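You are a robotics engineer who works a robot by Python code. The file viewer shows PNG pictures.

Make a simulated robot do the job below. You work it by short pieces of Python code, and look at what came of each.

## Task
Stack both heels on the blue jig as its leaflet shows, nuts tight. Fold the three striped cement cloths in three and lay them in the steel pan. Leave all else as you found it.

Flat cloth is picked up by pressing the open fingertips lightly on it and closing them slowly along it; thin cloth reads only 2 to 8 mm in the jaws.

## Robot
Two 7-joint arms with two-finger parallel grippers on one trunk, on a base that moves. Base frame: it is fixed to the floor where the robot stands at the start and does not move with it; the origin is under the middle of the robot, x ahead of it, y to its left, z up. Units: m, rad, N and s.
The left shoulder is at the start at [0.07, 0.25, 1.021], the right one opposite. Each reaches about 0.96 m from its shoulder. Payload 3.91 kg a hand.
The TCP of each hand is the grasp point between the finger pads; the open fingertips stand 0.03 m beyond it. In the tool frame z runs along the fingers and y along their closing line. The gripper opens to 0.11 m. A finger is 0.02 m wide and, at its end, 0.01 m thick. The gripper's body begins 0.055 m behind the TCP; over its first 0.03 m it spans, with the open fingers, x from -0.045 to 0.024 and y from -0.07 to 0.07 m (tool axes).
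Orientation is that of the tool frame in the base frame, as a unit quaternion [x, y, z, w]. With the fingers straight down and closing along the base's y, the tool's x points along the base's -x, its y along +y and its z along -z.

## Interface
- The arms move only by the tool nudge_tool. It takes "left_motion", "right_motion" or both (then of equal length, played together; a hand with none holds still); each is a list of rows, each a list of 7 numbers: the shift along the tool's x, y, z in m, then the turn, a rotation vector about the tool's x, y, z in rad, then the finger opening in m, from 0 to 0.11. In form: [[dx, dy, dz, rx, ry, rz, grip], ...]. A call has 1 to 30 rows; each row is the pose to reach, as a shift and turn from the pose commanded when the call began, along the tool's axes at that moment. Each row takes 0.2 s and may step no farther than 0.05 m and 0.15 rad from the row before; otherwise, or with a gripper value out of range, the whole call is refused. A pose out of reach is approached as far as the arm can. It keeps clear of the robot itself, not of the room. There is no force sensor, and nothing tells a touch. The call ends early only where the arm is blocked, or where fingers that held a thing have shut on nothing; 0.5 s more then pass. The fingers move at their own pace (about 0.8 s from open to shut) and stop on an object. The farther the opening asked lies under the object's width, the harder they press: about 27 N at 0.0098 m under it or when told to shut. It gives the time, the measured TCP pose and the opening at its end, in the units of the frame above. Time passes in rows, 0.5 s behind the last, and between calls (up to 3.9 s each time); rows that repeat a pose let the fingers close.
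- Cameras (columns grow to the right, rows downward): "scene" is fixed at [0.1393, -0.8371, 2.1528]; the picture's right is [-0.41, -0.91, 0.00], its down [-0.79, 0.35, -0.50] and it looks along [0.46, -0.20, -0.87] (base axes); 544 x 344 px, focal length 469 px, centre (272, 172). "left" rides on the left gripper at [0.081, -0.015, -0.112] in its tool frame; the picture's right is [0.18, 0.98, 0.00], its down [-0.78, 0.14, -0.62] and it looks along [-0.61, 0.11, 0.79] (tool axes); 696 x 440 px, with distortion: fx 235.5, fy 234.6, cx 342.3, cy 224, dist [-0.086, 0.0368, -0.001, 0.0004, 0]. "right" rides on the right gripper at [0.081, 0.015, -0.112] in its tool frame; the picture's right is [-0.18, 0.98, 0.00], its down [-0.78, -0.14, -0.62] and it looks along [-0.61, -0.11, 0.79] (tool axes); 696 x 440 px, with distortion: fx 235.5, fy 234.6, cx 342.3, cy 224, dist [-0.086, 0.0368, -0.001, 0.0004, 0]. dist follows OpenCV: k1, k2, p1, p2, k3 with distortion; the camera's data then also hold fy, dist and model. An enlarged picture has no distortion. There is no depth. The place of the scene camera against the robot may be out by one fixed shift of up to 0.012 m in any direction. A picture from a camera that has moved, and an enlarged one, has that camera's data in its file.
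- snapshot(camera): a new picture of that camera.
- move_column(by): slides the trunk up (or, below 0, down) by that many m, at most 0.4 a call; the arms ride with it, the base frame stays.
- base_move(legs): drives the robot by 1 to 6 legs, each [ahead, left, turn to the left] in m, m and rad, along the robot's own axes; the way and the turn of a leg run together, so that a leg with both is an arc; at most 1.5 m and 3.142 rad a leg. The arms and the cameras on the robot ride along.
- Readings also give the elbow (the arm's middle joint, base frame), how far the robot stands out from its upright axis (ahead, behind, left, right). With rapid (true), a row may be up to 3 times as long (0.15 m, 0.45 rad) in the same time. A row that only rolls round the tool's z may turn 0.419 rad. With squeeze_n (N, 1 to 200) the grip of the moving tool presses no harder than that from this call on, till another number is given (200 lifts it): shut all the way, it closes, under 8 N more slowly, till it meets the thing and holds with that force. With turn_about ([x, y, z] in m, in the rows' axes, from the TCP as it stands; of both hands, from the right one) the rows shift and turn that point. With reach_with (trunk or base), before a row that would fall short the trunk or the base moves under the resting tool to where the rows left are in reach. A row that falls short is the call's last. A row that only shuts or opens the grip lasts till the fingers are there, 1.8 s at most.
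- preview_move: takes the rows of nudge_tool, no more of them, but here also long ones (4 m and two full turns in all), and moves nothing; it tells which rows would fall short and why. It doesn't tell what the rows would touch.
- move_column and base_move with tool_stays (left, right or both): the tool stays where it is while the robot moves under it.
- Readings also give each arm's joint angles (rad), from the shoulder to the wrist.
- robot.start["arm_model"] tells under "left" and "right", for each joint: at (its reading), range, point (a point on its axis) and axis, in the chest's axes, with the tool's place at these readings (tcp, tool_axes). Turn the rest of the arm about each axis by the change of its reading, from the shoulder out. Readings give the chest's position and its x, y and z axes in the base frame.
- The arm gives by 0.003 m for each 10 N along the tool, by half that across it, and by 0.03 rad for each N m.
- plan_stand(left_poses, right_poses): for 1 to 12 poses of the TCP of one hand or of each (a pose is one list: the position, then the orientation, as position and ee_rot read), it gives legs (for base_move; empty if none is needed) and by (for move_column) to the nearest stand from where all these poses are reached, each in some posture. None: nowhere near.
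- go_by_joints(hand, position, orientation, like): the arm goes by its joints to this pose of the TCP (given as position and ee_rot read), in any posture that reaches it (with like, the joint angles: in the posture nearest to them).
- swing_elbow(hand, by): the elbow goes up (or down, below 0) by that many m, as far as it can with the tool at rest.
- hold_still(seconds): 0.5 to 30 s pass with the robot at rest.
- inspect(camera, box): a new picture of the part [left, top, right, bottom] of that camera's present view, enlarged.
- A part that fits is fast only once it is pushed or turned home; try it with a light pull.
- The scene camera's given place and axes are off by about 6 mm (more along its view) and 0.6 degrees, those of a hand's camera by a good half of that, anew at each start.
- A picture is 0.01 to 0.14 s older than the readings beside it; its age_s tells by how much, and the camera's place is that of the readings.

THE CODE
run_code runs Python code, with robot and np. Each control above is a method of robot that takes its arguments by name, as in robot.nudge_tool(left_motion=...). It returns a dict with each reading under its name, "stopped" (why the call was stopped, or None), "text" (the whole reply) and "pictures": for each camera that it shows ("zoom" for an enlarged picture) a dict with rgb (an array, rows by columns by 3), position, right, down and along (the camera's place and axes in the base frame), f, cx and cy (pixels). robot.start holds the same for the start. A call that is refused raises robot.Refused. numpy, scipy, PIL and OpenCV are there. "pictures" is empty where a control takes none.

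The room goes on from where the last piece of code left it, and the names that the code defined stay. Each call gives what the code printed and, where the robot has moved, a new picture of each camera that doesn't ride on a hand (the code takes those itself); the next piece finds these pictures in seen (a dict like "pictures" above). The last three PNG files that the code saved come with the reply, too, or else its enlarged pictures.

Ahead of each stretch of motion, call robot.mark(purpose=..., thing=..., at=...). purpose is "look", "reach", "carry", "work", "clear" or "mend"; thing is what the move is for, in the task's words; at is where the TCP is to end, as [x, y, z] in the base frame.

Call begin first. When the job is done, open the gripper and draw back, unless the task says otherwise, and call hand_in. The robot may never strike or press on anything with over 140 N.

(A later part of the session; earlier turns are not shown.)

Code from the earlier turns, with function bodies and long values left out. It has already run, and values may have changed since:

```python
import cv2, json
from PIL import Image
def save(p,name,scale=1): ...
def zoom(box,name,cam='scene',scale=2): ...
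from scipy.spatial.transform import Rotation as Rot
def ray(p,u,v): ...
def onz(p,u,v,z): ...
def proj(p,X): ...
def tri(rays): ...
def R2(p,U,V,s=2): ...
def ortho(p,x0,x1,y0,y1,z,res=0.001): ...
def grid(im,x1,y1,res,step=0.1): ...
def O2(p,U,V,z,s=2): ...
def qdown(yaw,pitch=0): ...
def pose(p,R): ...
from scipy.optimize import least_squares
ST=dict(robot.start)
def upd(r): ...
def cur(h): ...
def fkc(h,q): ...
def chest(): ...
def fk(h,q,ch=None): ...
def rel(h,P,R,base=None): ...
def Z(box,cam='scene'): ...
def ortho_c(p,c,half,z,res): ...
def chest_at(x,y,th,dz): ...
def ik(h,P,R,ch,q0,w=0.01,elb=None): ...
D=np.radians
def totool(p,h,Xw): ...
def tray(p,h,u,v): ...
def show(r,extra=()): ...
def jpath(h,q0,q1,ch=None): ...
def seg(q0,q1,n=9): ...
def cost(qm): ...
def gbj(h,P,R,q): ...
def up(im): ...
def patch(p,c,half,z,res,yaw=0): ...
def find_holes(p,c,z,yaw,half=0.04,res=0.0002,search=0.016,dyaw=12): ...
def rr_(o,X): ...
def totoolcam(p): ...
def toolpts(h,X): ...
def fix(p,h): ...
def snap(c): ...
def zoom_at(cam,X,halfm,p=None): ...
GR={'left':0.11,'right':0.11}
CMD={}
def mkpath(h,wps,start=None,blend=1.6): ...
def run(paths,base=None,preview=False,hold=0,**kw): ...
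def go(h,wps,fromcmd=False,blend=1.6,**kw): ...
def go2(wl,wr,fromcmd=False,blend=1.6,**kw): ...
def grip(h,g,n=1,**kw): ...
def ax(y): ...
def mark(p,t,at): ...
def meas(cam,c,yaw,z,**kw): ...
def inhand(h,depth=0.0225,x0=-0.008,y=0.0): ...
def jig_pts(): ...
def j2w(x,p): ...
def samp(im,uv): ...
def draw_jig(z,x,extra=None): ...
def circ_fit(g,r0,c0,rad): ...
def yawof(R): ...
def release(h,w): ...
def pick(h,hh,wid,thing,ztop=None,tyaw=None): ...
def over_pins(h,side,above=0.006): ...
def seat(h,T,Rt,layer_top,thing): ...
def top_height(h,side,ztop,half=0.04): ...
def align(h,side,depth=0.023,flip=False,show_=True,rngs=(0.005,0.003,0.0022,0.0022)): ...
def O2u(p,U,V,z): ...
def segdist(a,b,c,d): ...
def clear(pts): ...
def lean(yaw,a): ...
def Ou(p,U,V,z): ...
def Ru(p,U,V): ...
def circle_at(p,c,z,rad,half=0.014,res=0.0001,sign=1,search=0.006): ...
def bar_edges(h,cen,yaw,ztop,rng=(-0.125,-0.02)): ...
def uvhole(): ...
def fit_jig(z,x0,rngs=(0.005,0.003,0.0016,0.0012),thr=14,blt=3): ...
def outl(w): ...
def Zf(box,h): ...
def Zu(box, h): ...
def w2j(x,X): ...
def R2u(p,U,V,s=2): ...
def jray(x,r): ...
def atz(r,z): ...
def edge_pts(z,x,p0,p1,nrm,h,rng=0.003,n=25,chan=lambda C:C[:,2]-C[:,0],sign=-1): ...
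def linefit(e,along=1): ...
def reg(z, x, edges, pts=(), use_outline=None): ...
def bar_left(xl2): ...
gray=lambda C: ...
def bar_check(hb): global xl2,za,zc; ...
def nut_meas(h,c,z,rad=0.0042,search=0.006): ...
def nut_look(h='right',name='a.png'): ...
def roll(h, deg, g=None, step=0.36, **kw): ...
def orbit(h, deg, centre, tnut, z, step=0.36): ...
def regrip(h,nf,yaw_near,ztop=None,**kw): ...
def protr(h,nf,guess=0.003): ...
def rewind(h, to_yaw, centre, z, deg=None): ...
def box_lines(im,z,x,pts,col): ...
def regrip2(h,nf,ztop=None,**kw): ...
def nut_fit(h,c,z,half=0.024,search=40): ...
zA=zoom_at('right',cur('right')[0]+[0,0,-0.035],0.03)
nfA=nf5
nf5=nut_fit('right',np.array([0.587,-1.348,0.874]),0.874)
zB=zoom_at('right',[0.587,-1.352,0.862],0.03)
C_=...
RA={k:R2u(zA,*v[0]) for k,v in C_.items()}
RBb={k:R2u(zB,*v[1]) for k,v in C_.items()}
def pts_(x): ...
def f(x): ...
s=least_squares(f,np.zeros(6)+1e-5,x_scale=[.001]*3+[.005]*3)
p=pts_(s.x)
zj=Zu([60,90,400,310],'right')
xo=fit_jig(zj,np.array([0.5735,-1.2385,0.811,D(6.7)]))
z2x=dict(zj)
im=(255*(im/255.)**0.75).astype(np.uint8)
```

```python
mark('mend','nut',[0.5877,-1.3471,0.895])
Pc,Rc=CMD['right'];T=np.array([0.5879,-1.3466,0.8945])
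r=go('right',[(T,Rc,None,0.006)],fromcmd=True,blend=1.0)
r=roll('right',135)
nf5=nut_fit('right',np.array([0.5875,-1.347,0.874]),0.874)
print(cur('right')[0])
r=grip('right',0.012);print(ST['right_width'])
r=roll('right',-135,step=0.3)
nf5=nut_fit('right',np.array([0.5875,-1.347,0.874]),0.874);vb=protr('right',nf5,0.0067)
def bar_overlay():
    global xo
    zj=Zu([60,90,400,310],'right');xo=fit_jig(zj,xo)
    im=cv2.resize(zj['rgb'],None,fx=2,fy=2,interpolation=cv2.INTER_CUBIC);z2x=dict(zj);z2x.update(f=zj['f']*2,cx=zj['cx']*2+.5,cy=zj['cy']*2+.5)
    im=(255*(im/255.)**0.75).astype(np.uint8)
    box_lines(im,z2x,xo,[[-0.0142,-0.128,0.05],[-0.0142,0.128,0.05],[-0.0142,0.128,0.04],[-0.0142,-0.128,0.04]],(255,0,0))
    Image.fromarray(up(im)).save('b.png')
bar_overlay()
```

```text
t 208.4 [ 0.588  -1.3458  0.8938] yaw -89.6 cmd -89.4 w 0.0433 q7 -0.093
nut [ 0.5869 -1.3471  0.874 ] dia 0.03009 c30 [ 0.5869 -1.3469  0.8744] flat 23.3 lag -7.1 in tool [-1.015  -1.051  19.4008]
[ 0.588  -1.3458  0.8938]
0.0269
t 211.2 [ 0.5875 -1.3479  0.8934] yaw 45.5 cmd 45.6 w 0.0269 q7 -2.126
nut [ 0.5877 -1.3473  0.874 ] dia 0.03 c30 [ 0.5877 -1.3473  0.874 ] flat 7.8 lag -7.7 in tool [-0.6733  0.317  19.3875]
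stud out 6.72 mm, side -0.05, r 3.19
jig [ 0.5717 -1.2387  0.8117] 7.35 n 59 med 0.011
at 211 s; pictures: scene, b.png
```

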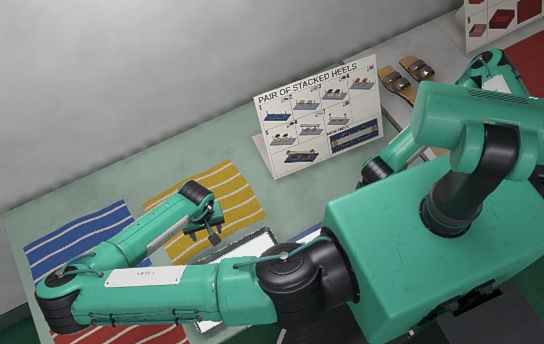

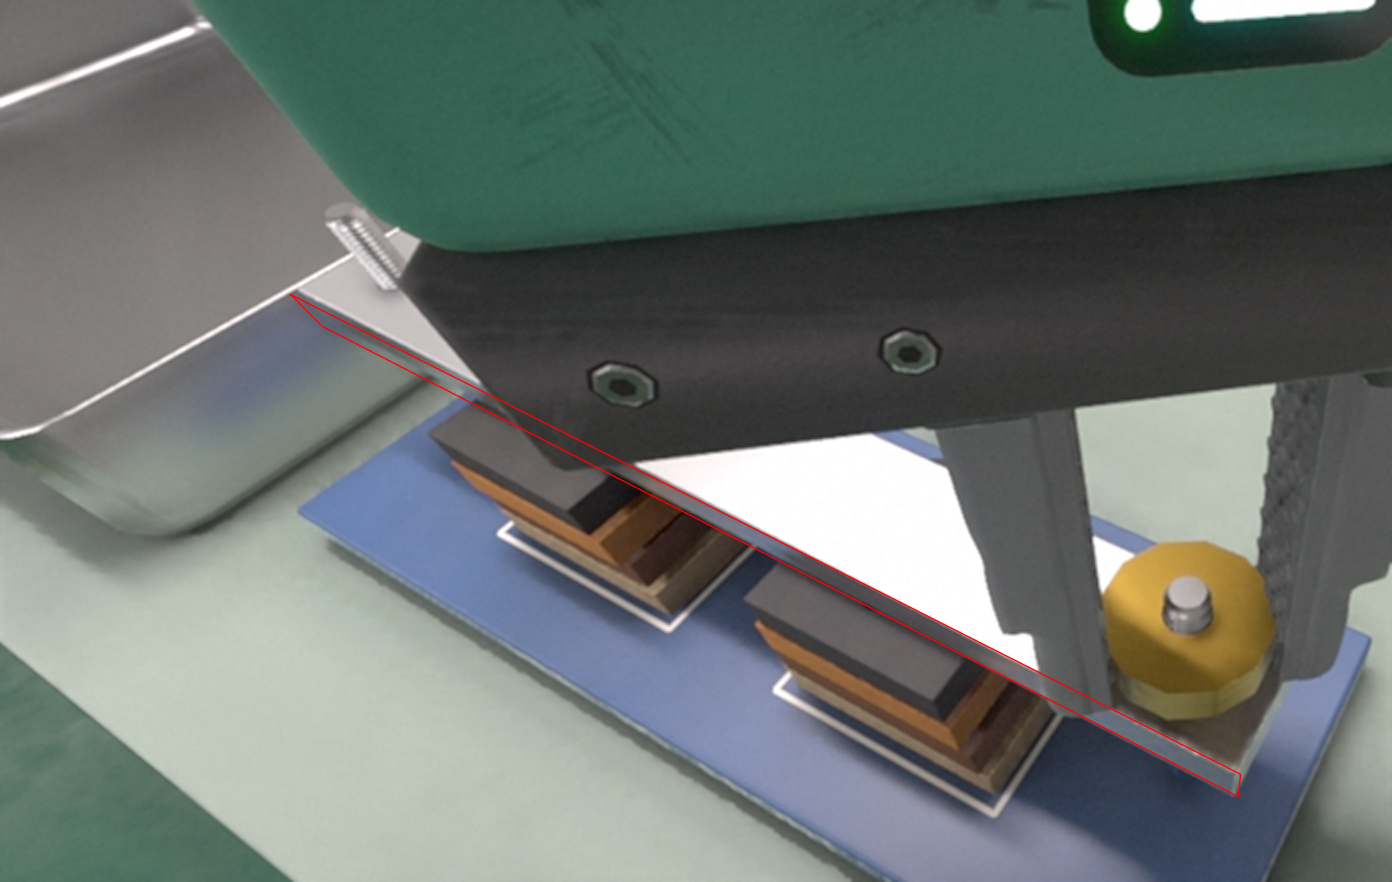

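```python
P,R=cur('right');mark('clear','nut',P+[0,0,0.05])
release('right',0.043)
N2=np.array([0.6425,-1.5965,0.8105]);Hn=N2+[0,0,0.06]
mark('reach','second nut',Hn)
r=go('right',[(P+[0,0,0.02],None,None,0.02),(P+[0.003,-0.01,0.045],None),([0.635,-1.57,0.92],qdown(D(5))),(Hn,qdown(D(0)),0.046,0.03)]);show(r)
nf=nut_fit('right',N2,0.8105,search=60)
Image.fromarray(np.hstack([up(snap('right')['rgb']),nf['vis']])).save('a.png')
```

```text
t 214.6 stopped None
left [ 0.6802 -0.8806  0.9702] ypr [-5.   0.1 -0. ] w 0.0605 q [ 1.11  1.16 -1.74  2.06 -2.05  1.15 -2.2 ] elb [ 0.49 -0.6   1.32]
right [ 0.6418 -1.5972  0.8702] ypr [0.2 0.1 0.1] w 0.046 q [ 1.2   1.13 -2.14  1.9  -2.15  0.81 -2.1 ] elb [ 0.49 -1.82  1.32]
base [0.2607, -1.2077, -0.006] chest [0.2622, -1.2102, 1.402]
nut [ 0.6409 -1.5937  0.8105] dia 0.02963 c30 [ 0.6419 -1.5938  0.8084] flat 17.0 lag -13.2 in tool [-0.1987  3.293  61.8348]
at 215 s; pictures: scene, a.png
```

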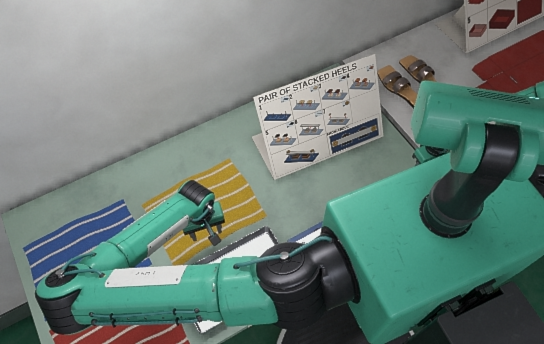

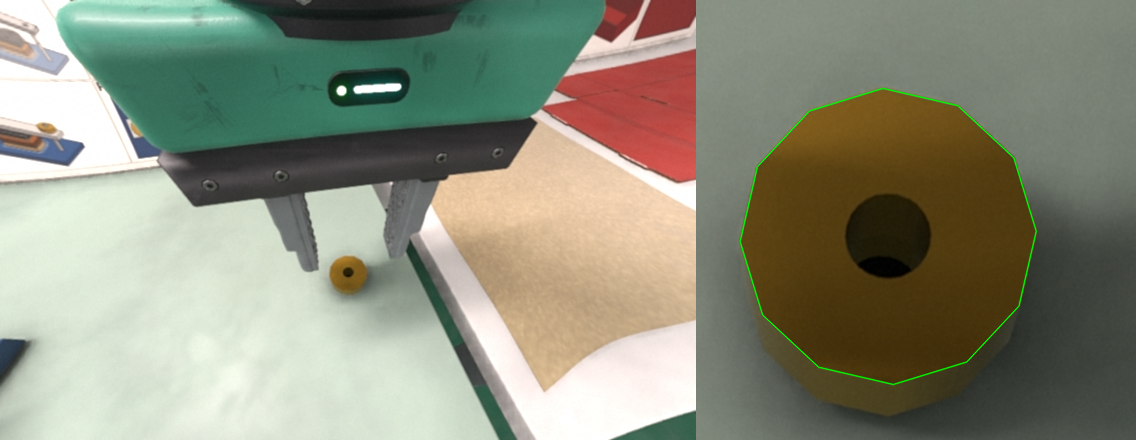

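```python
G=(2*nf['c30']+nf['c'])/3;G[2]+=0.020;yaw=D(9.5)
r=go('right',[(G+[0,0,0.02],qdown(yaw),0.042,0.02),(G,None,0.040,0.012)]);r=grip('right',0.012);show(r)
P,R=cur('right');nf3=nut_fit('right',P-[0,0,0.02],P[2]-0.02)
assert 0.025<ST['right_width']<0.031
yaw=D(50);xj=np.array([0.5735,-1.2395,0.811,D(7.3)])
SL=j2w(xj,[[0.0008,0.1101,0.0692]])[0];Hn=SL+0.011*ax(yaw)+[0,0,0.034+0.016]
mark('carry','second nut',SL+[0,0,0.034])
wr=[(P+[0,0,0.05],None,None,0.035),([0.625,-1.50,0.945],qdown(D(18))),([Hn[0]+0.005,Hn[1]-0.03,0.945],qdown(yaw)),(Hn,None,None,0.025)]
print(go('right',wr,preview=True))
r=go('right',wr);show(r)
P,R=cur('right');nf4=nut_fit('right',P+R.apply([nf3['t'][0],0,0.02]),P[2]-0.02)
zs_=zoom_at('right',SL-[0,0,0.01],0.03);zj=zoom_at('right',[0.56,-1.17,0.83],0.085)
Image.fromarray(np.hstack([up(zs_['rgb'])[:440],nf4['vis']])).save('a.png')
Image.fromarray(cv2.resize(up(zj['rgb']),None,fx=2,fy=2,interpolation=cv2.INTER_CUBIC)).save('b.png')
```

```text
t 216.5 stopped None
left [ 0.6803 -0.8805  0.9701] ypr [-5.   0.1 -0. ] w 0.0605 q [ 1.11  1.16 -1.74  2.06 -2.05  1.15 -2.2 ] elb [ 0.49 -0.6   1.32]
right [ 0.6418 -1.593   0.8289] ypr [ 9.2 -0.3 -0.1] w 0.0269 q [ 1.15  1.04 -2.18  1.8  -2.2   0.73 -2.18] elb [ 0.52 -1.8   1.3 ]
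base [0.2607, -1.2077, -0.006] chest [0.2624, -1.2102, 1.4022]
nut [ 0.6416 -1.5931  0.8089] dia 0.0299 c30 [ 0.6419 -1.5931  0.8085] flat 17.2 lag 8.0 in tool [ 0.078  -0.0994 20.4289]
every row is in reach
t 220.0 stopped None
left [ 0.6804 -0.8796  0.9693] ypr [-5.   0.1 -0.1] w 0.0605 q [ 1.11  1.16 -1.74  2.07 -2.05  1.15 -2.2 ] elb [ 0.49 -0.6   1.32]
right [ 0.5671 -1.1214  0.9308] ypr [50.1  0.3  0.2] w 0.0269 q [ 1.16  0.02 -2.01  1.84 -2.1   1.29 -2.04] elb [ 0.69 -1.45  1.23]
base [0.2607, -1.2077, -0.006] chest [0.2629, -1.2076, 1.4013]
nut [ 0.5666 -1.1216  0.9108] dia 0.02971 c30 [ 0.5672 -1.1211  0.9095] flat 28.3 lag 8.2 in tool [-0.3625  0.0096 21.2523]
at 220 s; pictures: scene, a.png, b.png
```

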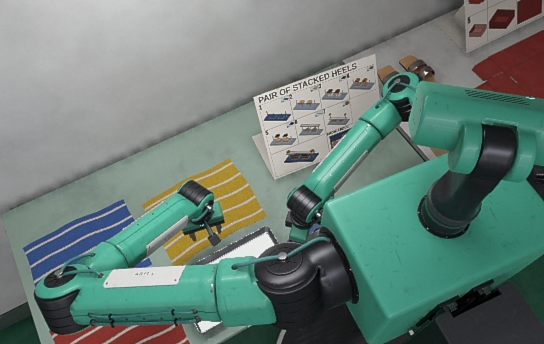

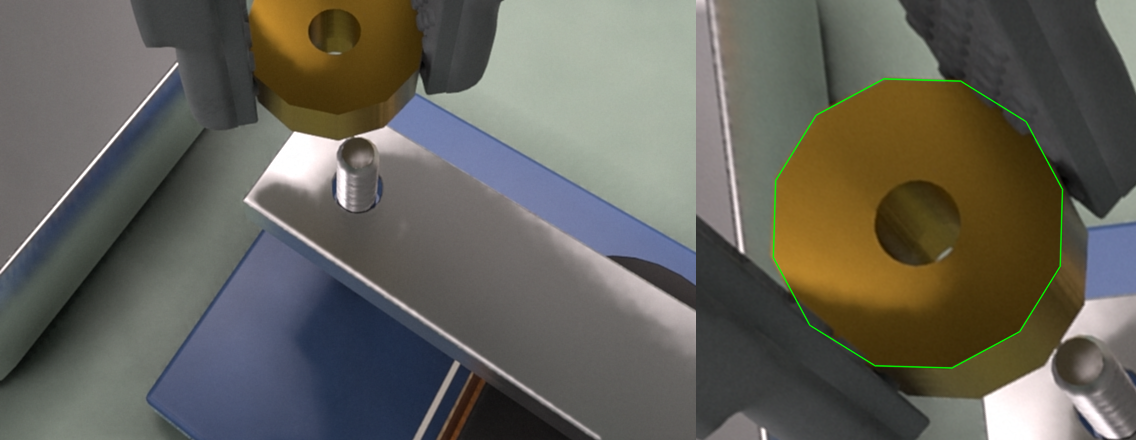

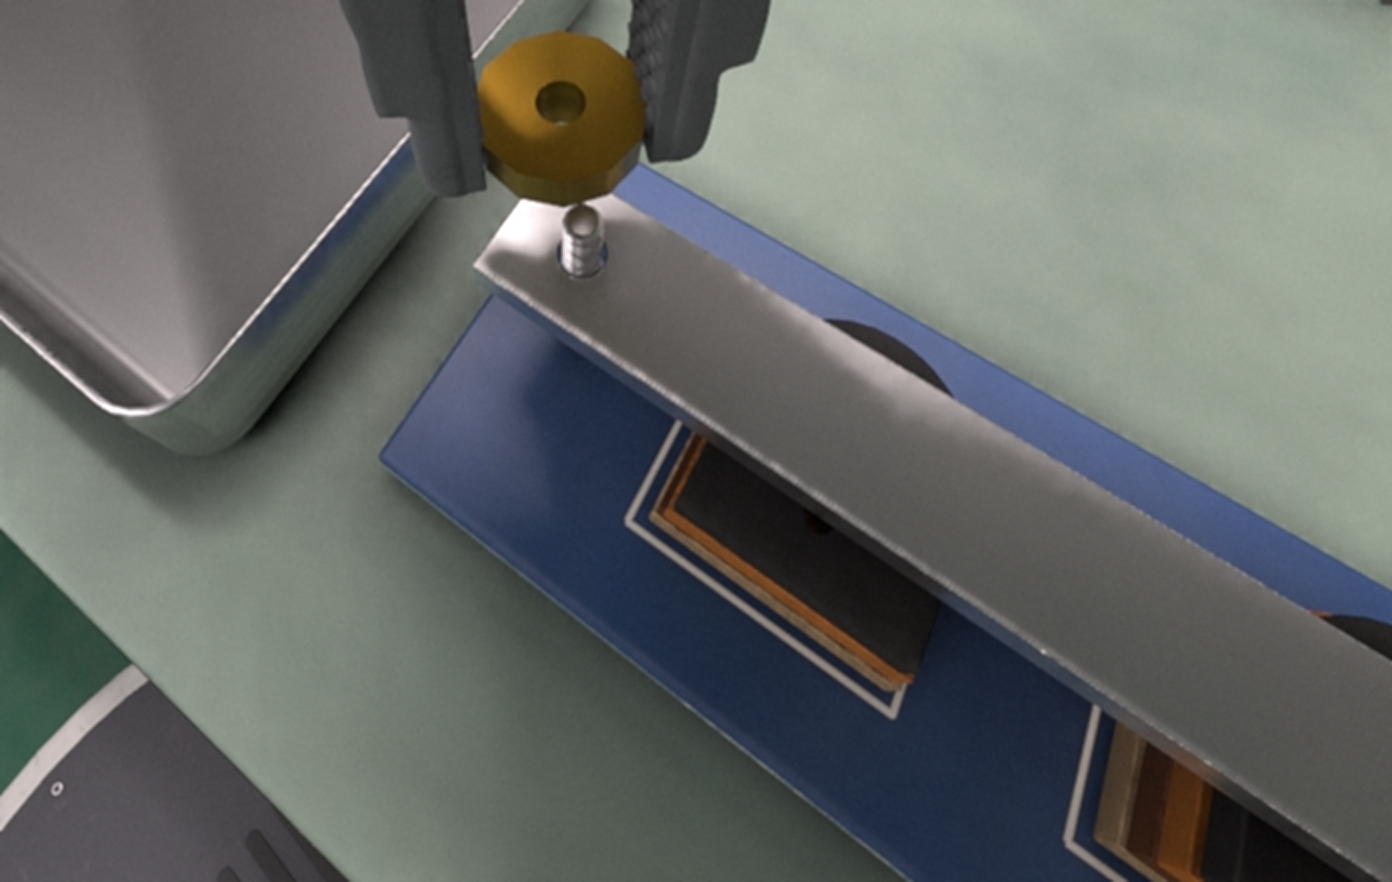

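```python
x0=np.array([0.573,-1.240,0.811,D(7.0)])
pts=[(np.array([-0.028,0.079,0]),R2u(zj,628,521)),(np.array([-0.028,0.017,0]),R2u(zj,893,715)),(np.array([-0.028,-0.017,0]),R2u(zj,1067,842))]
for k in range(2): x0=reg(zj,x0,[([0.0504,0.07],[0.0504,0.125],[1,0]),([0.0504,-0.02],[0.0504,0.02],[1,0]),([-0.049,0.0],[-0.049,0.125],[-1,0]),([-0.04,0.1339],[-0.01,0.1339],[0,1])],pts)
xo=fit_jig(zj,x0)
for xx in(x0,xo):
    S0=j2w(xx,[[0.0012,0.1101,0.0692]])[0]
    b,rb,vb=circle_at(zs_,S0,S0[2],0.003,half=0.012,search=0.002,sign=0);print(S0,b,rb,w2j(xx,b))
Image.fromarray(cv2.resize(vb,None,fx=2,fy=2)).save('a.png')
```

```text
reg [ 0.5751 -1.2385  0.811 ] 6.84 0.079 1.02
reg [ 0.575  -1.2386  0.8111] 6.79 0.086 2.74
jig [ 0.5752 -1.2392  0.8105] 6.85 n 42 med 0.007
[ 0.5632 -1.1291  0.8803] [ 0.5634 -1.1297  0.8803] 0.0029811812375132797 [[0.0013 0.1095 0.0692]]
[ 0.5633 -1.1298  0.8797] [ 0.5636 -1.1295  0.8797] 0.0029948946192384727 [[0.0015 0.1103 0.0692]]
at 220 s; pictures: a.png
```

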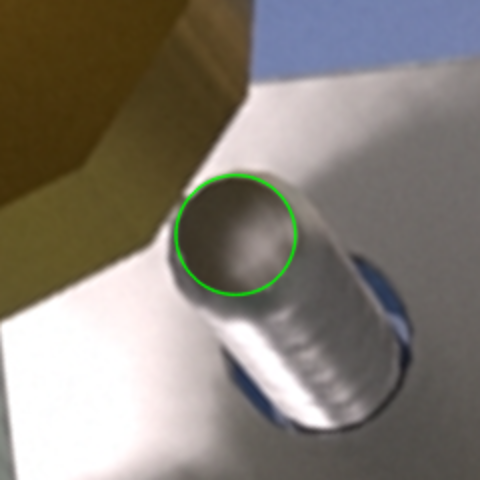

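```python
P,R=cur('right');STUD=np.array([0.5635,-1.1296,0.880]);cn=(2*nf4['c30']+nf4['c'])/3;d=STUD-cn;T=P+[d[0],d[1],0];dz=P[2]-cn[2];T[2]=STUD[2]+0.014+dz
mark('work','second nut',T-[0,0,0.017])
r=go('right',[(T+[0,0,0.005],R,None,0.008),(T+[0,0,-0.003],None,None,0.003),(T+[0,0,-0.0175],None,None,0.005)],blend=1.2);show(r);print('aim',CMD['right'][0])
def nut_look(h='right',name='a.png',dz=0.0205):
    P,R=cur(h);nf=nut_fit(h,P+R.apply([-0.0005,0,dz]),P[2]-dz,search=50);z=zoom_at(h,P+R.apply([0,0,0.035]),0.03)
    Image.fromarray(np.hstack([(255*(up(z['rgb'])/255.)**0.8).astype(np.uint8)[:440],nf['vis']])).save(name);return nf
nf5=nut_look();vb=protr('right',nf5,0.0017)
```

```text
t 222.0 stopped None
left [ 0.6802 -0.8795  0.9695] ypr [-5.   0.1 -0.1] w 0.0605 q [ 1.11  1.16 -1.74  2.07 -2.05  1.15 -2.2 ] elb [ 0.49 -0.6   1.32]
right [ 0.5642 -1.1294  0.9001] ypr [50.1  0.2  0.2] w 0.0269 q [ 1.12  0.03 -2.05  1.8  -2.15  1.25 -2.04] elb [ 0.68 -1.46  1.22]
base [0.2607, -1.2077, -0.006] chest [0.2625, -1.2078, 1.4015]
aim [ 0.5636 -1.1297  0.8973]
nut [ 0.5638 -1.1295  0.8796] dia 0.03004 c30 [ 0.5637 -1.1296  0.8798] flat 28.1 lag 8.1 in tool [ 0.4083  0.2126 20.3322]
stud out 1.10 mm, side -0.01, r 3.07
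at 222 s; pictures: scene, a.png
```

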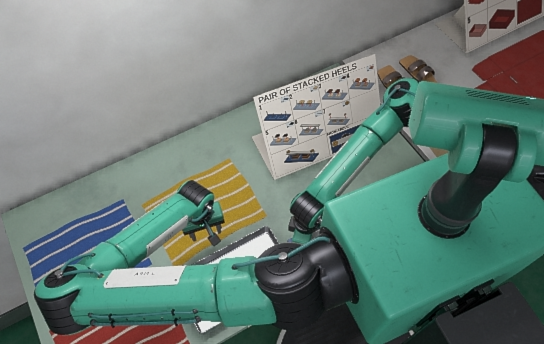

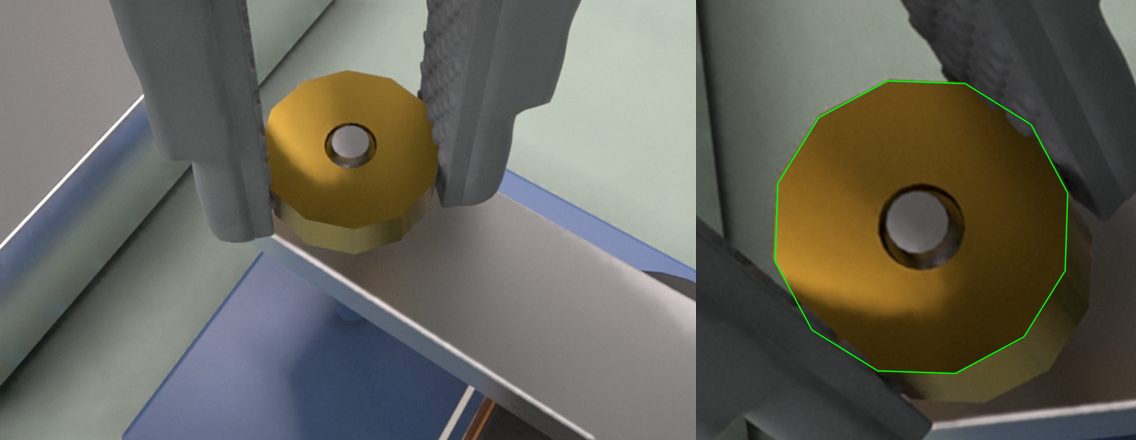

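```python
r=roll('right',315,step=0.40)
nf5=nut_look();vb=protr('right',nf5,0.0022);show(r)
```

```text
t 225.6 [ 0.5649 -1.1251  0.9025] yaw 95.1 cmd 95.1 w 0.0269 q7 2.878
nut [ 0.5645 -1.1241  0.882 ] dia 0.03032 c30 [ 0.5644 -1.1249  0.8834] flat 13.4 lag 8.3 in tool [ 0.062   0.448  19.1361]
stud out 1.95 mm, side 0.03, r 3.03
t 225.6 stopped None
left [ 0.6801 -0.8789  0.9693] ypr [-5.   0.1 -0.1] w 0.0605 q [ 1.11  1.16 -1.74  2.06 -2.05  1.16 -2.2 ] elb [ 0.49 -0.6   1.32]
right [ 0.5649 -1.1251  0.9025] ypr [95.1 -0.8 -0. ] w 0.0269 q [ 0.41  0.12 -1.33  1.8  -2.7   1.76  2.88] elb [ 0.49 -1.49  1.04]
base [0.2608, -1.2076, -0.006] chest [0.2619, -1.2062, 1.4015]
at 226 s; pictures: scene, a.png
```

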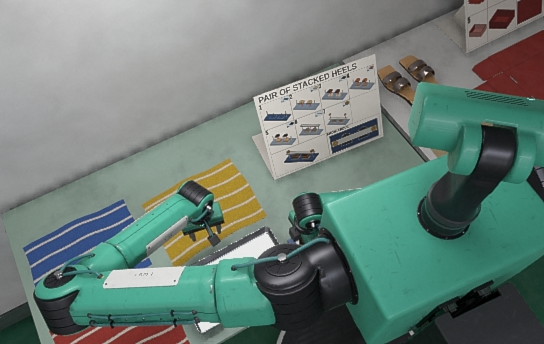

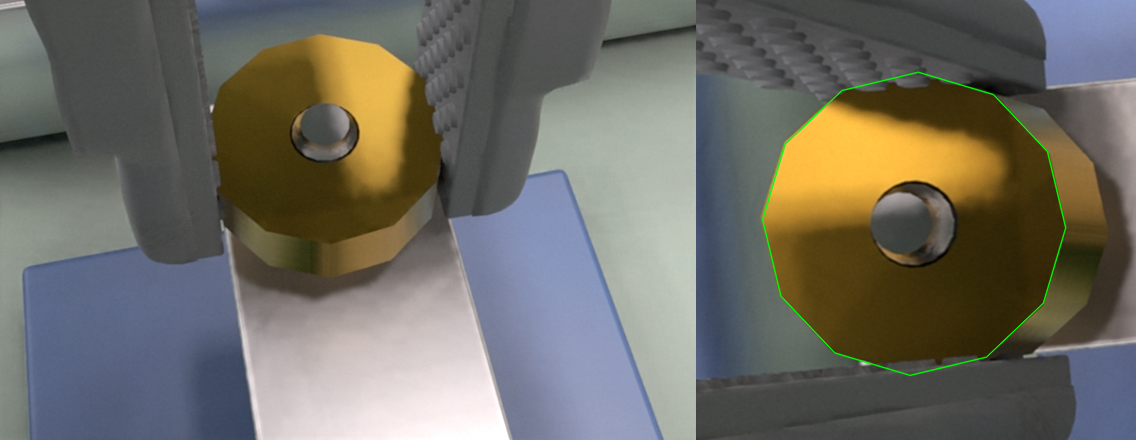

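```python
def stroke(h,back,fwd,pos,guess):
    Pc,Rc=CMD[h];d=Rc.inv().apply(np.array(pos)-Pc)
    upd(robot.nudge_tool(**{h+'_motion':[[*map(float,d),0,0,0,0.042]]}));GR[h]=0.042;CMD[h]=(np.array(pos),Rc)
    r=roll(h,-back,step=0.41)
    if r.get('bad'): return None
    r=grip(h,0.012)
    if not 0.025<ST[h+'_width']<0.031: print('no grip');return None
    r=roll(h,fwd,step=0.40)
    nf=nut_look();protr(h,nf,guess);return None if r.get('bad') else nf
for k,(z,gs) in enumerate([(0.8995,0.0031),(0.8984,0.0042),(0.8973,0.0053)]):
    nf5=stroke('right',315,315,[0.5643,-1.1280,z],gs)
    if nf5 is None: break
```

```text
t 230.3 [ 0.5645 -1.1288  0.8993] yaw 49.9 cmd 50.1 w 0.0421 q7 -1.892
t 234.3 [ 0.5651 -1.1228  0.9033] yaw 95.5 cmd 95.1 w 0.0269 q7 2.889
nut [ 0.5648 -1.1253  0.8828] dia 0.02987 c30 [ 0.5648 -1.125   0.8822] flat 28.5 lag -7.0 in tool [ 2.5577  0.5436 21.0105]
stud out 3.06 mm, side 0.02, r 3.05
t 238.9 [ 0.5652 -1.129   0.8989] yaw 50.1 cmd 50.1 w 0.0421 q7 -1.89
t 242.8 [ 0.5654 -1.1234  0.9018] yaw 95.4 cmd 95.1 w 0.0269 q7 2.901
nut [ 0.565  -1.1251  0.8813] dia 0.02994 c30 [ 0.565 -1.125  0.881] flat 13.2 lag 7.7 in tool [ 1.8572  0.5606 20.7242]
stud out 4.20 mm, side 0.02, r 3.05
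t 247.1 [ 0.5646 -1.1286  0.8972] yaw 50.3 cmd 50.1 w 0.0421 q7 -1.92
t 251.0 [ 0.5651 -1.1232  0.9011] yaw 95.4 cmd 95.1 w 0.0269 q7 2.901
nut [ 0.5649 -1.1253  0.8806] dia 0.02981 c30 [ 0.5649 -1.1248  0.8798] flat 27.5 lag -7.9 in tool [ 1.9018  0.39   21.3009]
stud out 5.38 mm, side 0.01, r 3.10
at 251 s; pictures: scene, a.png
```

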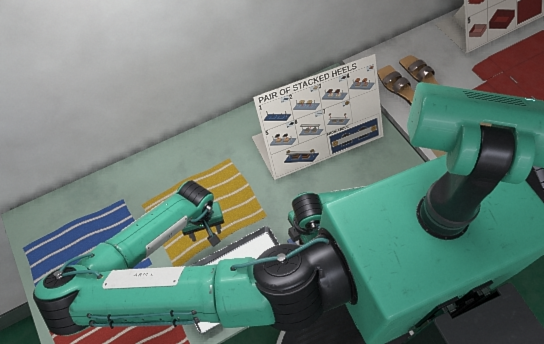

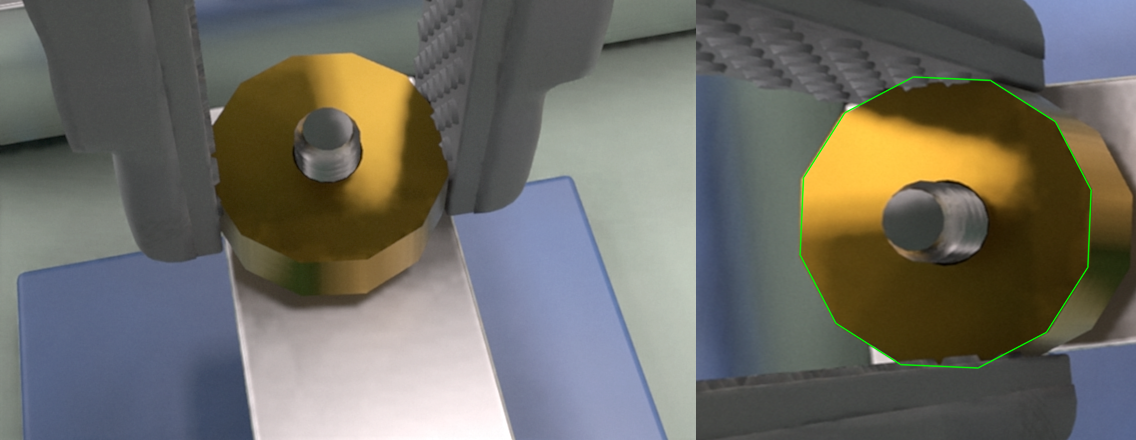

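```python
nf5=stroke('right',315,270,[0.5640,-1.1290,0.8962],0.0064);show(r)
```

```text
t 255.3 [ 0.5639 -1.1297  0.8963] yaw 50.4 cmd 50.1 w 0.0421 q7 -1.915
t 258.9 [ 0.5632 -1.1259  0.8992] yaw 140.3 cmd 140.1 w 0.0269 q7 2.281
nut [ 0.5635 -1.1264  0.8787] dia 0.03003 c30 [ 0.5635 -1.1264  0.8788] flat 28.1 lag 7.8 in tool [ 0.841   0.3445 20.3588]
stud out 6.43 mm, side -0.01, r 3.14
t 225.6 stopped None
left [ 0.6801 -0.879   0.969 ] ypr [-5.   0.1 -0.1] w 0.0605 q [ 1.11  1.16 -1.74  2.06 -2.05  1.16 -2.2 ] elb [ 0.49 -0.6   1.32]
right [ 0.5632 -1.1259  0.8992] ypr [140.3  -0.7  -0.3] w 0.0269 q [ 0.61  0.15 -1.54  1.8  -2.52  1.64  2.28] elb [ 0.56 -1.5   1.08]
base [0.2607, -1.2076, -0.006] chest [0.262, -1.2059, 1.4011]
at 259 s; pictures: scene, a.png
```

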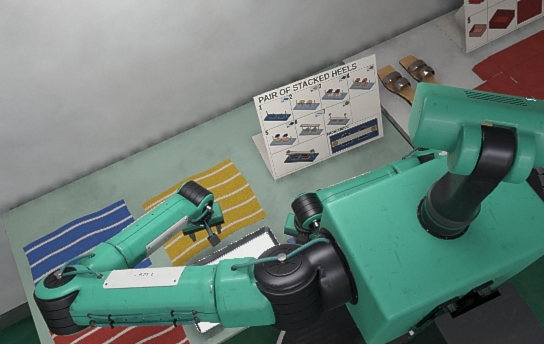

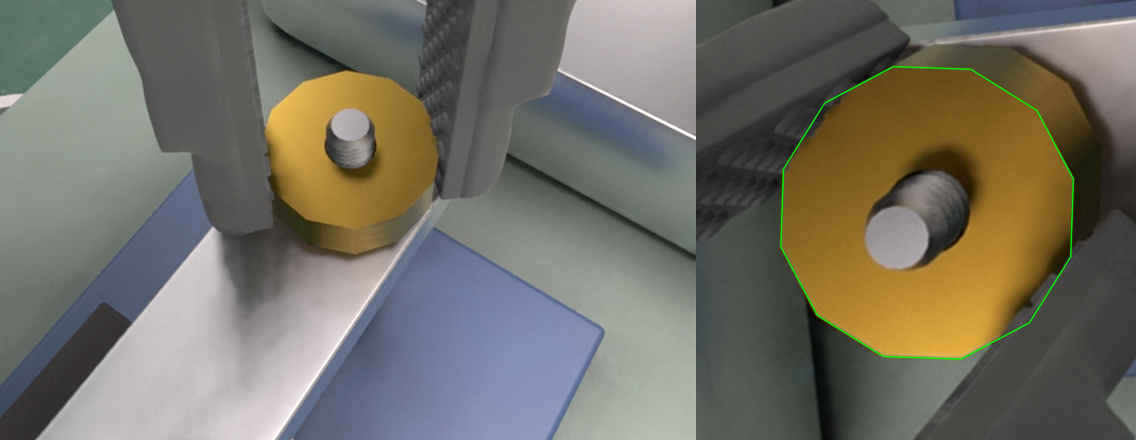

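```python
def jig_now(h='right'):
    global xo
    P,R=cur(h);z=Zu([150,190,560,440],h)
    try: xo=fit_jig(z,xo)
    except Exception as ex: print('no jig fit',ex)
nf5=stroke('right',270,100,[0.5638,-1.1295,0.8958],0.0068);jig_now()
```

```text
t 262.8 [ 0.5639 -1.1306  0.8958] yaw 50.4 cmd 50.1 w 0.0421 q7 -1.899
t 265.0 [ 0.5642 -1.1305  0.8969] yaw -49.5 cmd -49.9 w 0.0277 q7 -0.342
nut [ 0.5638 -1.1305  0.8764] dia 0.0295 c30 [ 0.5644 -1.1316  0.8742] flat 21.5 lag 11.0 in tool [-1.1927 -0.5139 22.7041]
stud out 6.69 mm, side 0.04, r 3.13
jig [ 0.5758 -1.2405  0.8123] 6.65 n 33 med 0.014
at 265 s; pictures: scene, a.png
```

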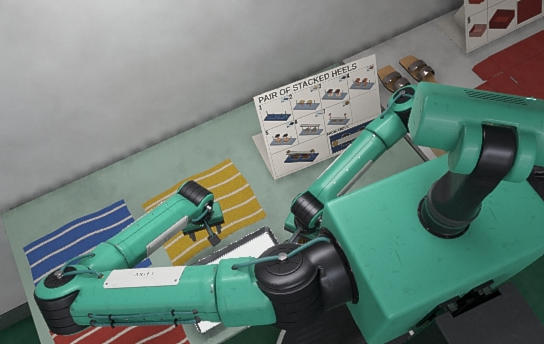

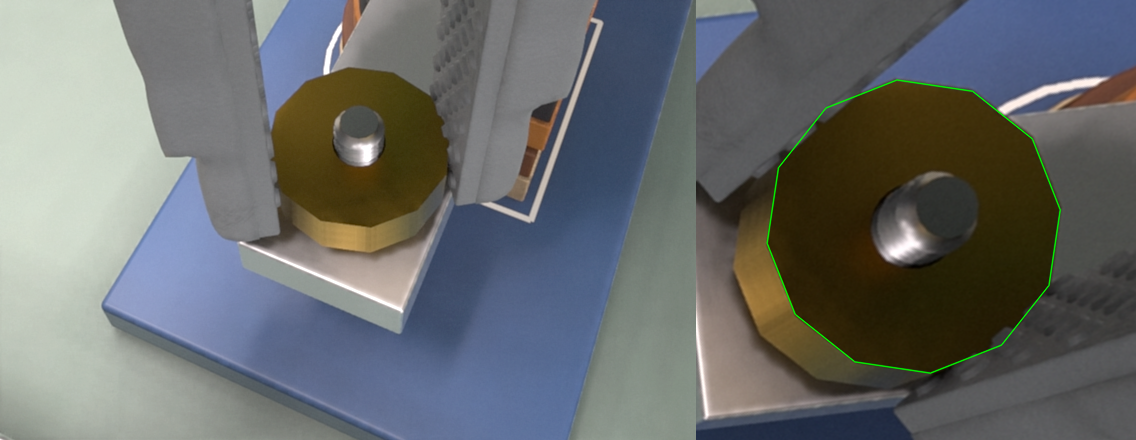

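```python
r=roll('right',20,step=0.12)
nf5=nut_look();protr('right',nf5,0.0068);jig_now()
```

```text
t 266.2 [ 0.5644 -1.1309  0.8969] yaw -69.5 cmd -69.9 w 0.0293 q7 -0.037
nut [ 0.5637 -1.1302  0.8764] dia 0.02966 c30 [ 0.5639 -1.1311  0.8749] flat 21.1 lag 0.6 in tool [-0.0921 -0.5384 21.9946]
stud out 6.64 mm, side 0.04, r 3.13
no jig fit operands could not be broadcast together with shapes (0,) (3,)
at 266 s; pictures: scene, a.png
```

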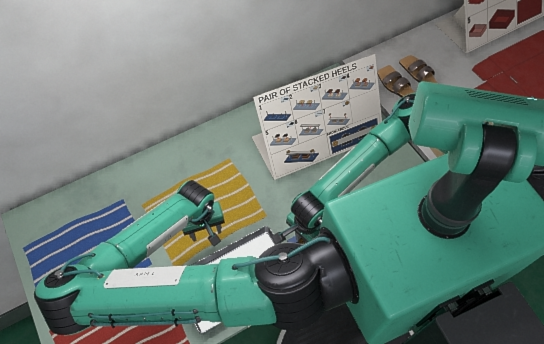

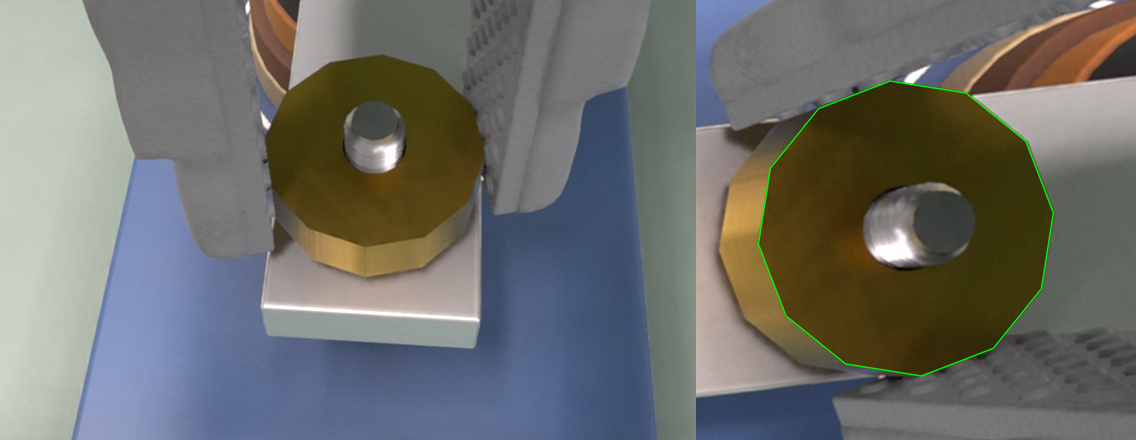

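```python
Pc,Rc=CMD['right'];mark('clear','second nut',Pc+[0,0,0.03])
release('right',0.043)
P,R=cur('right');T=np.array([0.5875,-1.3472,0.8948])
mark('reach','first nut',T)
r=go('right',[(P+[0,0,0.018],None,None,0.02),(P+[0,-0.005,0.036],None),([T[0],T[1]+0.005,0.931],qdown(D(-44.4))),(T+[0,0,0.018],None,None,0.02),(T,None,None,0.012)]);show(r)
nf5=nut_look();protr('right',nf5,0.0067)
```

```text
t 269.3 stopped None
left [ 0.6802 -0.8797  0.9695] ypr [-5.   0.1 -0.1] w 0.0605 q [ 1.11  1.16 -1.74  2.07 -2.05  1.15 -2.2 ] elb [ 0.49 -0.6   1.32]
right [ 0.5883 -1.3483  0.8952] ypr [-44.4  -0.1   0.1] w 0.0429 q [ 1.16  0.6  -2.13  2.09 -2.34  1.13 -0.6 ] elb [ 0.63 -1.67  1.26]
base [0.2607, -1.2077, -0.006] chest [0.2627, -1.2091, 1.4011]
nut [ 0.5874 -1.349   0.8747] dia 0.02983 c30 [ 0.5876 -1.3493  0.874 ] flat 8.3 lag -7.3 in tool [-0.2225 -1.2709 21.2453]
stud out 6.89 mm, side 0.15, r 3.22
at 269 s; pictures: scene, a.png
```

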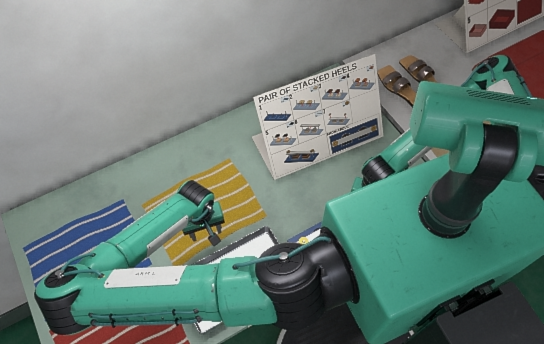

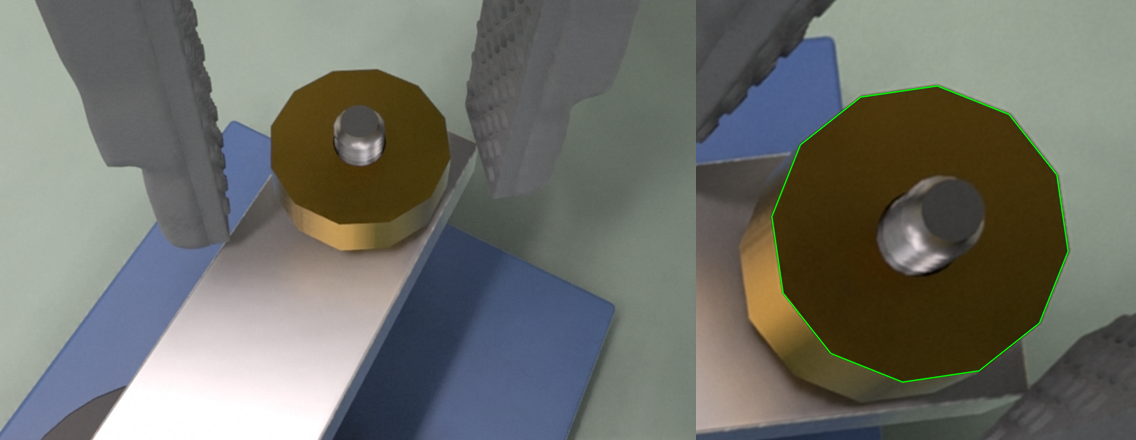

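```python
mark('work','first nut',cur('right')[0])
Pc,Rc=CMD['right']
r=upd(robot.nudge_tool(right_motion=[[0,-0.001,0.001,0,0,0,0.036],[0,-0.001,0.001,0,0,0,0.012]]));GR['right']=0.012;CMD['right']=(Pc+Rc.apply([0,-0.001,0.001]),Rc);print(ST['right_width'])
r=roll('right',25,step=0.14)
nf5=nut_look();protr('right',nf5,0.0068)
```

```text
0.0269
t 271.3 [ 0.5874 -1.3479  0.8947] yaw -68.8 cmd -69.4 w 0.0269 q7 -0.239
nut [ 0.587  -1.3489  0.8742] dia 0.02997 c30 [ 0.587  -1.349   0.8741] flat 15.0 lag -6.2 in tool [-0.8587 -0.7394 20.6289]
stud out 6.81 mm, side 0.04, r 3.12
at 271 s; pictures: scene, a.png
```

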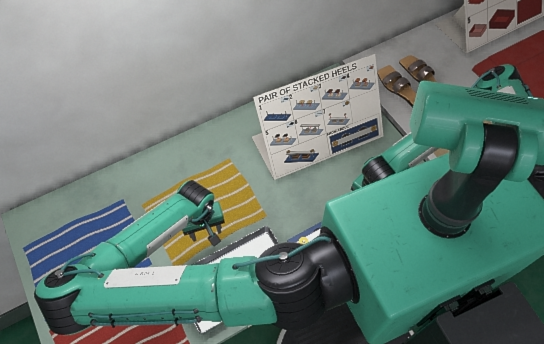

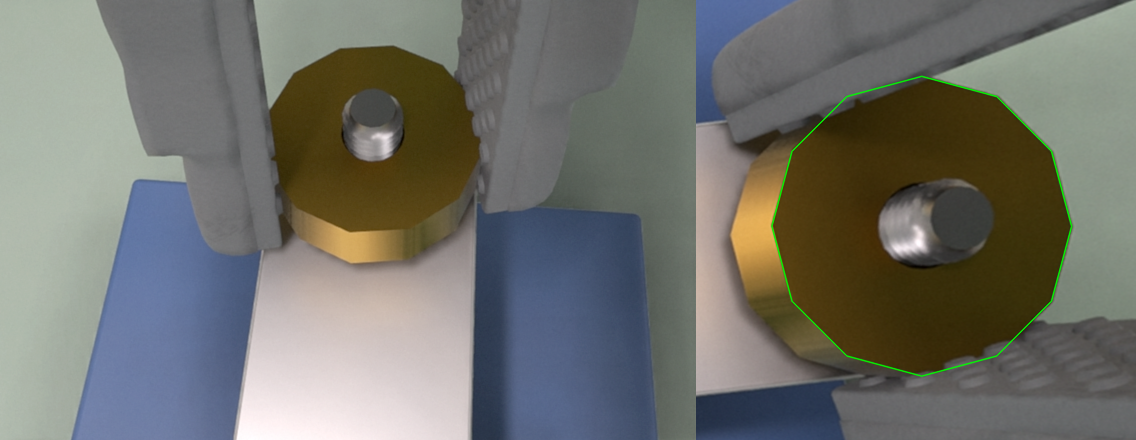

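```python
r=roll('right',50,step=0.18)
nf5=nut_look();protr('right',nf5,0.0069)
```

```text
t 272.8 [ 0.5863 -1.3479  0.8948] yaw -119.3 cmd -119.4 w 0.0289 q7 0.52
nut [ 0.5857 -1.3477  0.8743] dia 0.03003 c30 [ 0.5858 -1.3476  0.8744] flat 18.4 lag -12.2 in tool [-0.0398 -0.5748 20.3715]
stud out 6.95 mm, side 0.05, r 3.17
at 273 s; pictures: scene, a.png
```

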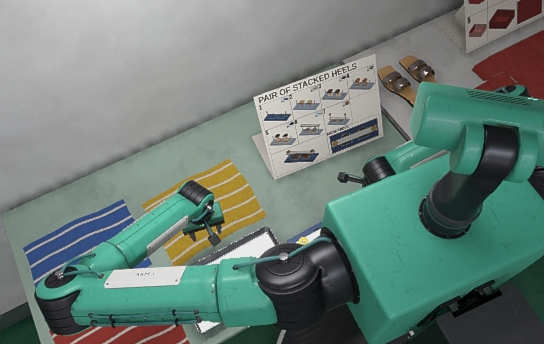

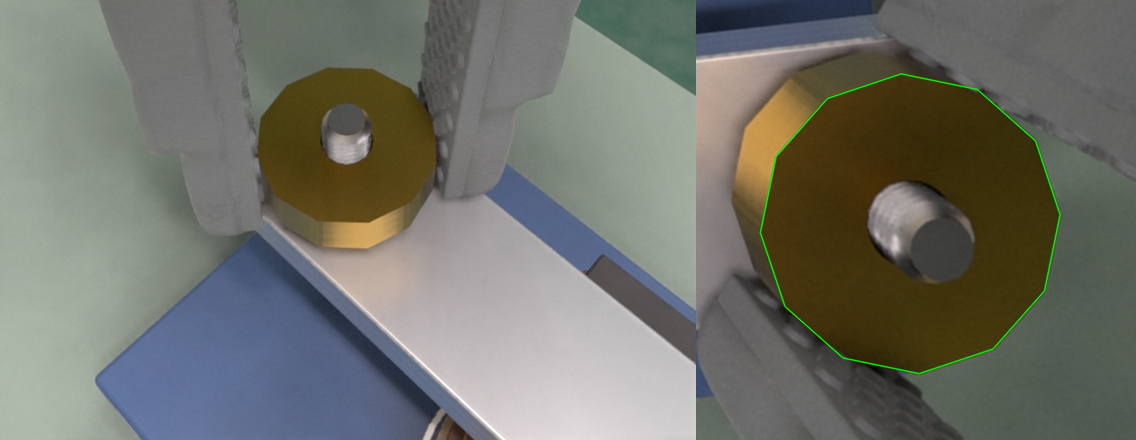

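```python
r=roll('right',40,step=0.16)
nf5=nut_look();protr('right',nf5,0.0069)
zj=zoom_at('right',[0.58,-1.25,0.84],0.10);xo=fit_jig(zj,np.array([0.5745,-1.237,0.8125,D(6.4)]))
im=cv2.resize(zj['rgb'],None,fx=2,fy=2,interpolation=cv2.INTER_CUBIC);z2x=dict(zj);z2x.update(f=zj['f']*2,cx=zj['cx']*2+.5,cy=zj['cy']*2+.5)
box_lines(im,z2x,xo,[[0.0158,-0.128,0.05],[0.0158,0.128,0.05],[0.0158,0.128,0.04],[0.0158,-0.128,0.04]],(255,0,0))
Image.fromarray(up(im)).save('b.png')
```

```text
t 274.3 [ 0.586  -1.3461  0.8948] yaw -159.0 cmd -159.4 w 0.0289 q7 1.127
nut [ 0.5849 -1.346   0.8743] dia 0.0303 c30 [ 0.5857 -1.3459  0.8756] flat 15.1 lag -5.9 in tool [-0.2234 -0.2637 19.2218]
stud out 6.80 mm, side 0.01, r 3.13
jig [ 0.5725 -1.2363  0.8126] 6.16 n 45 med 0.07
at 274 s; pictures: scene, a.png, b.png
```

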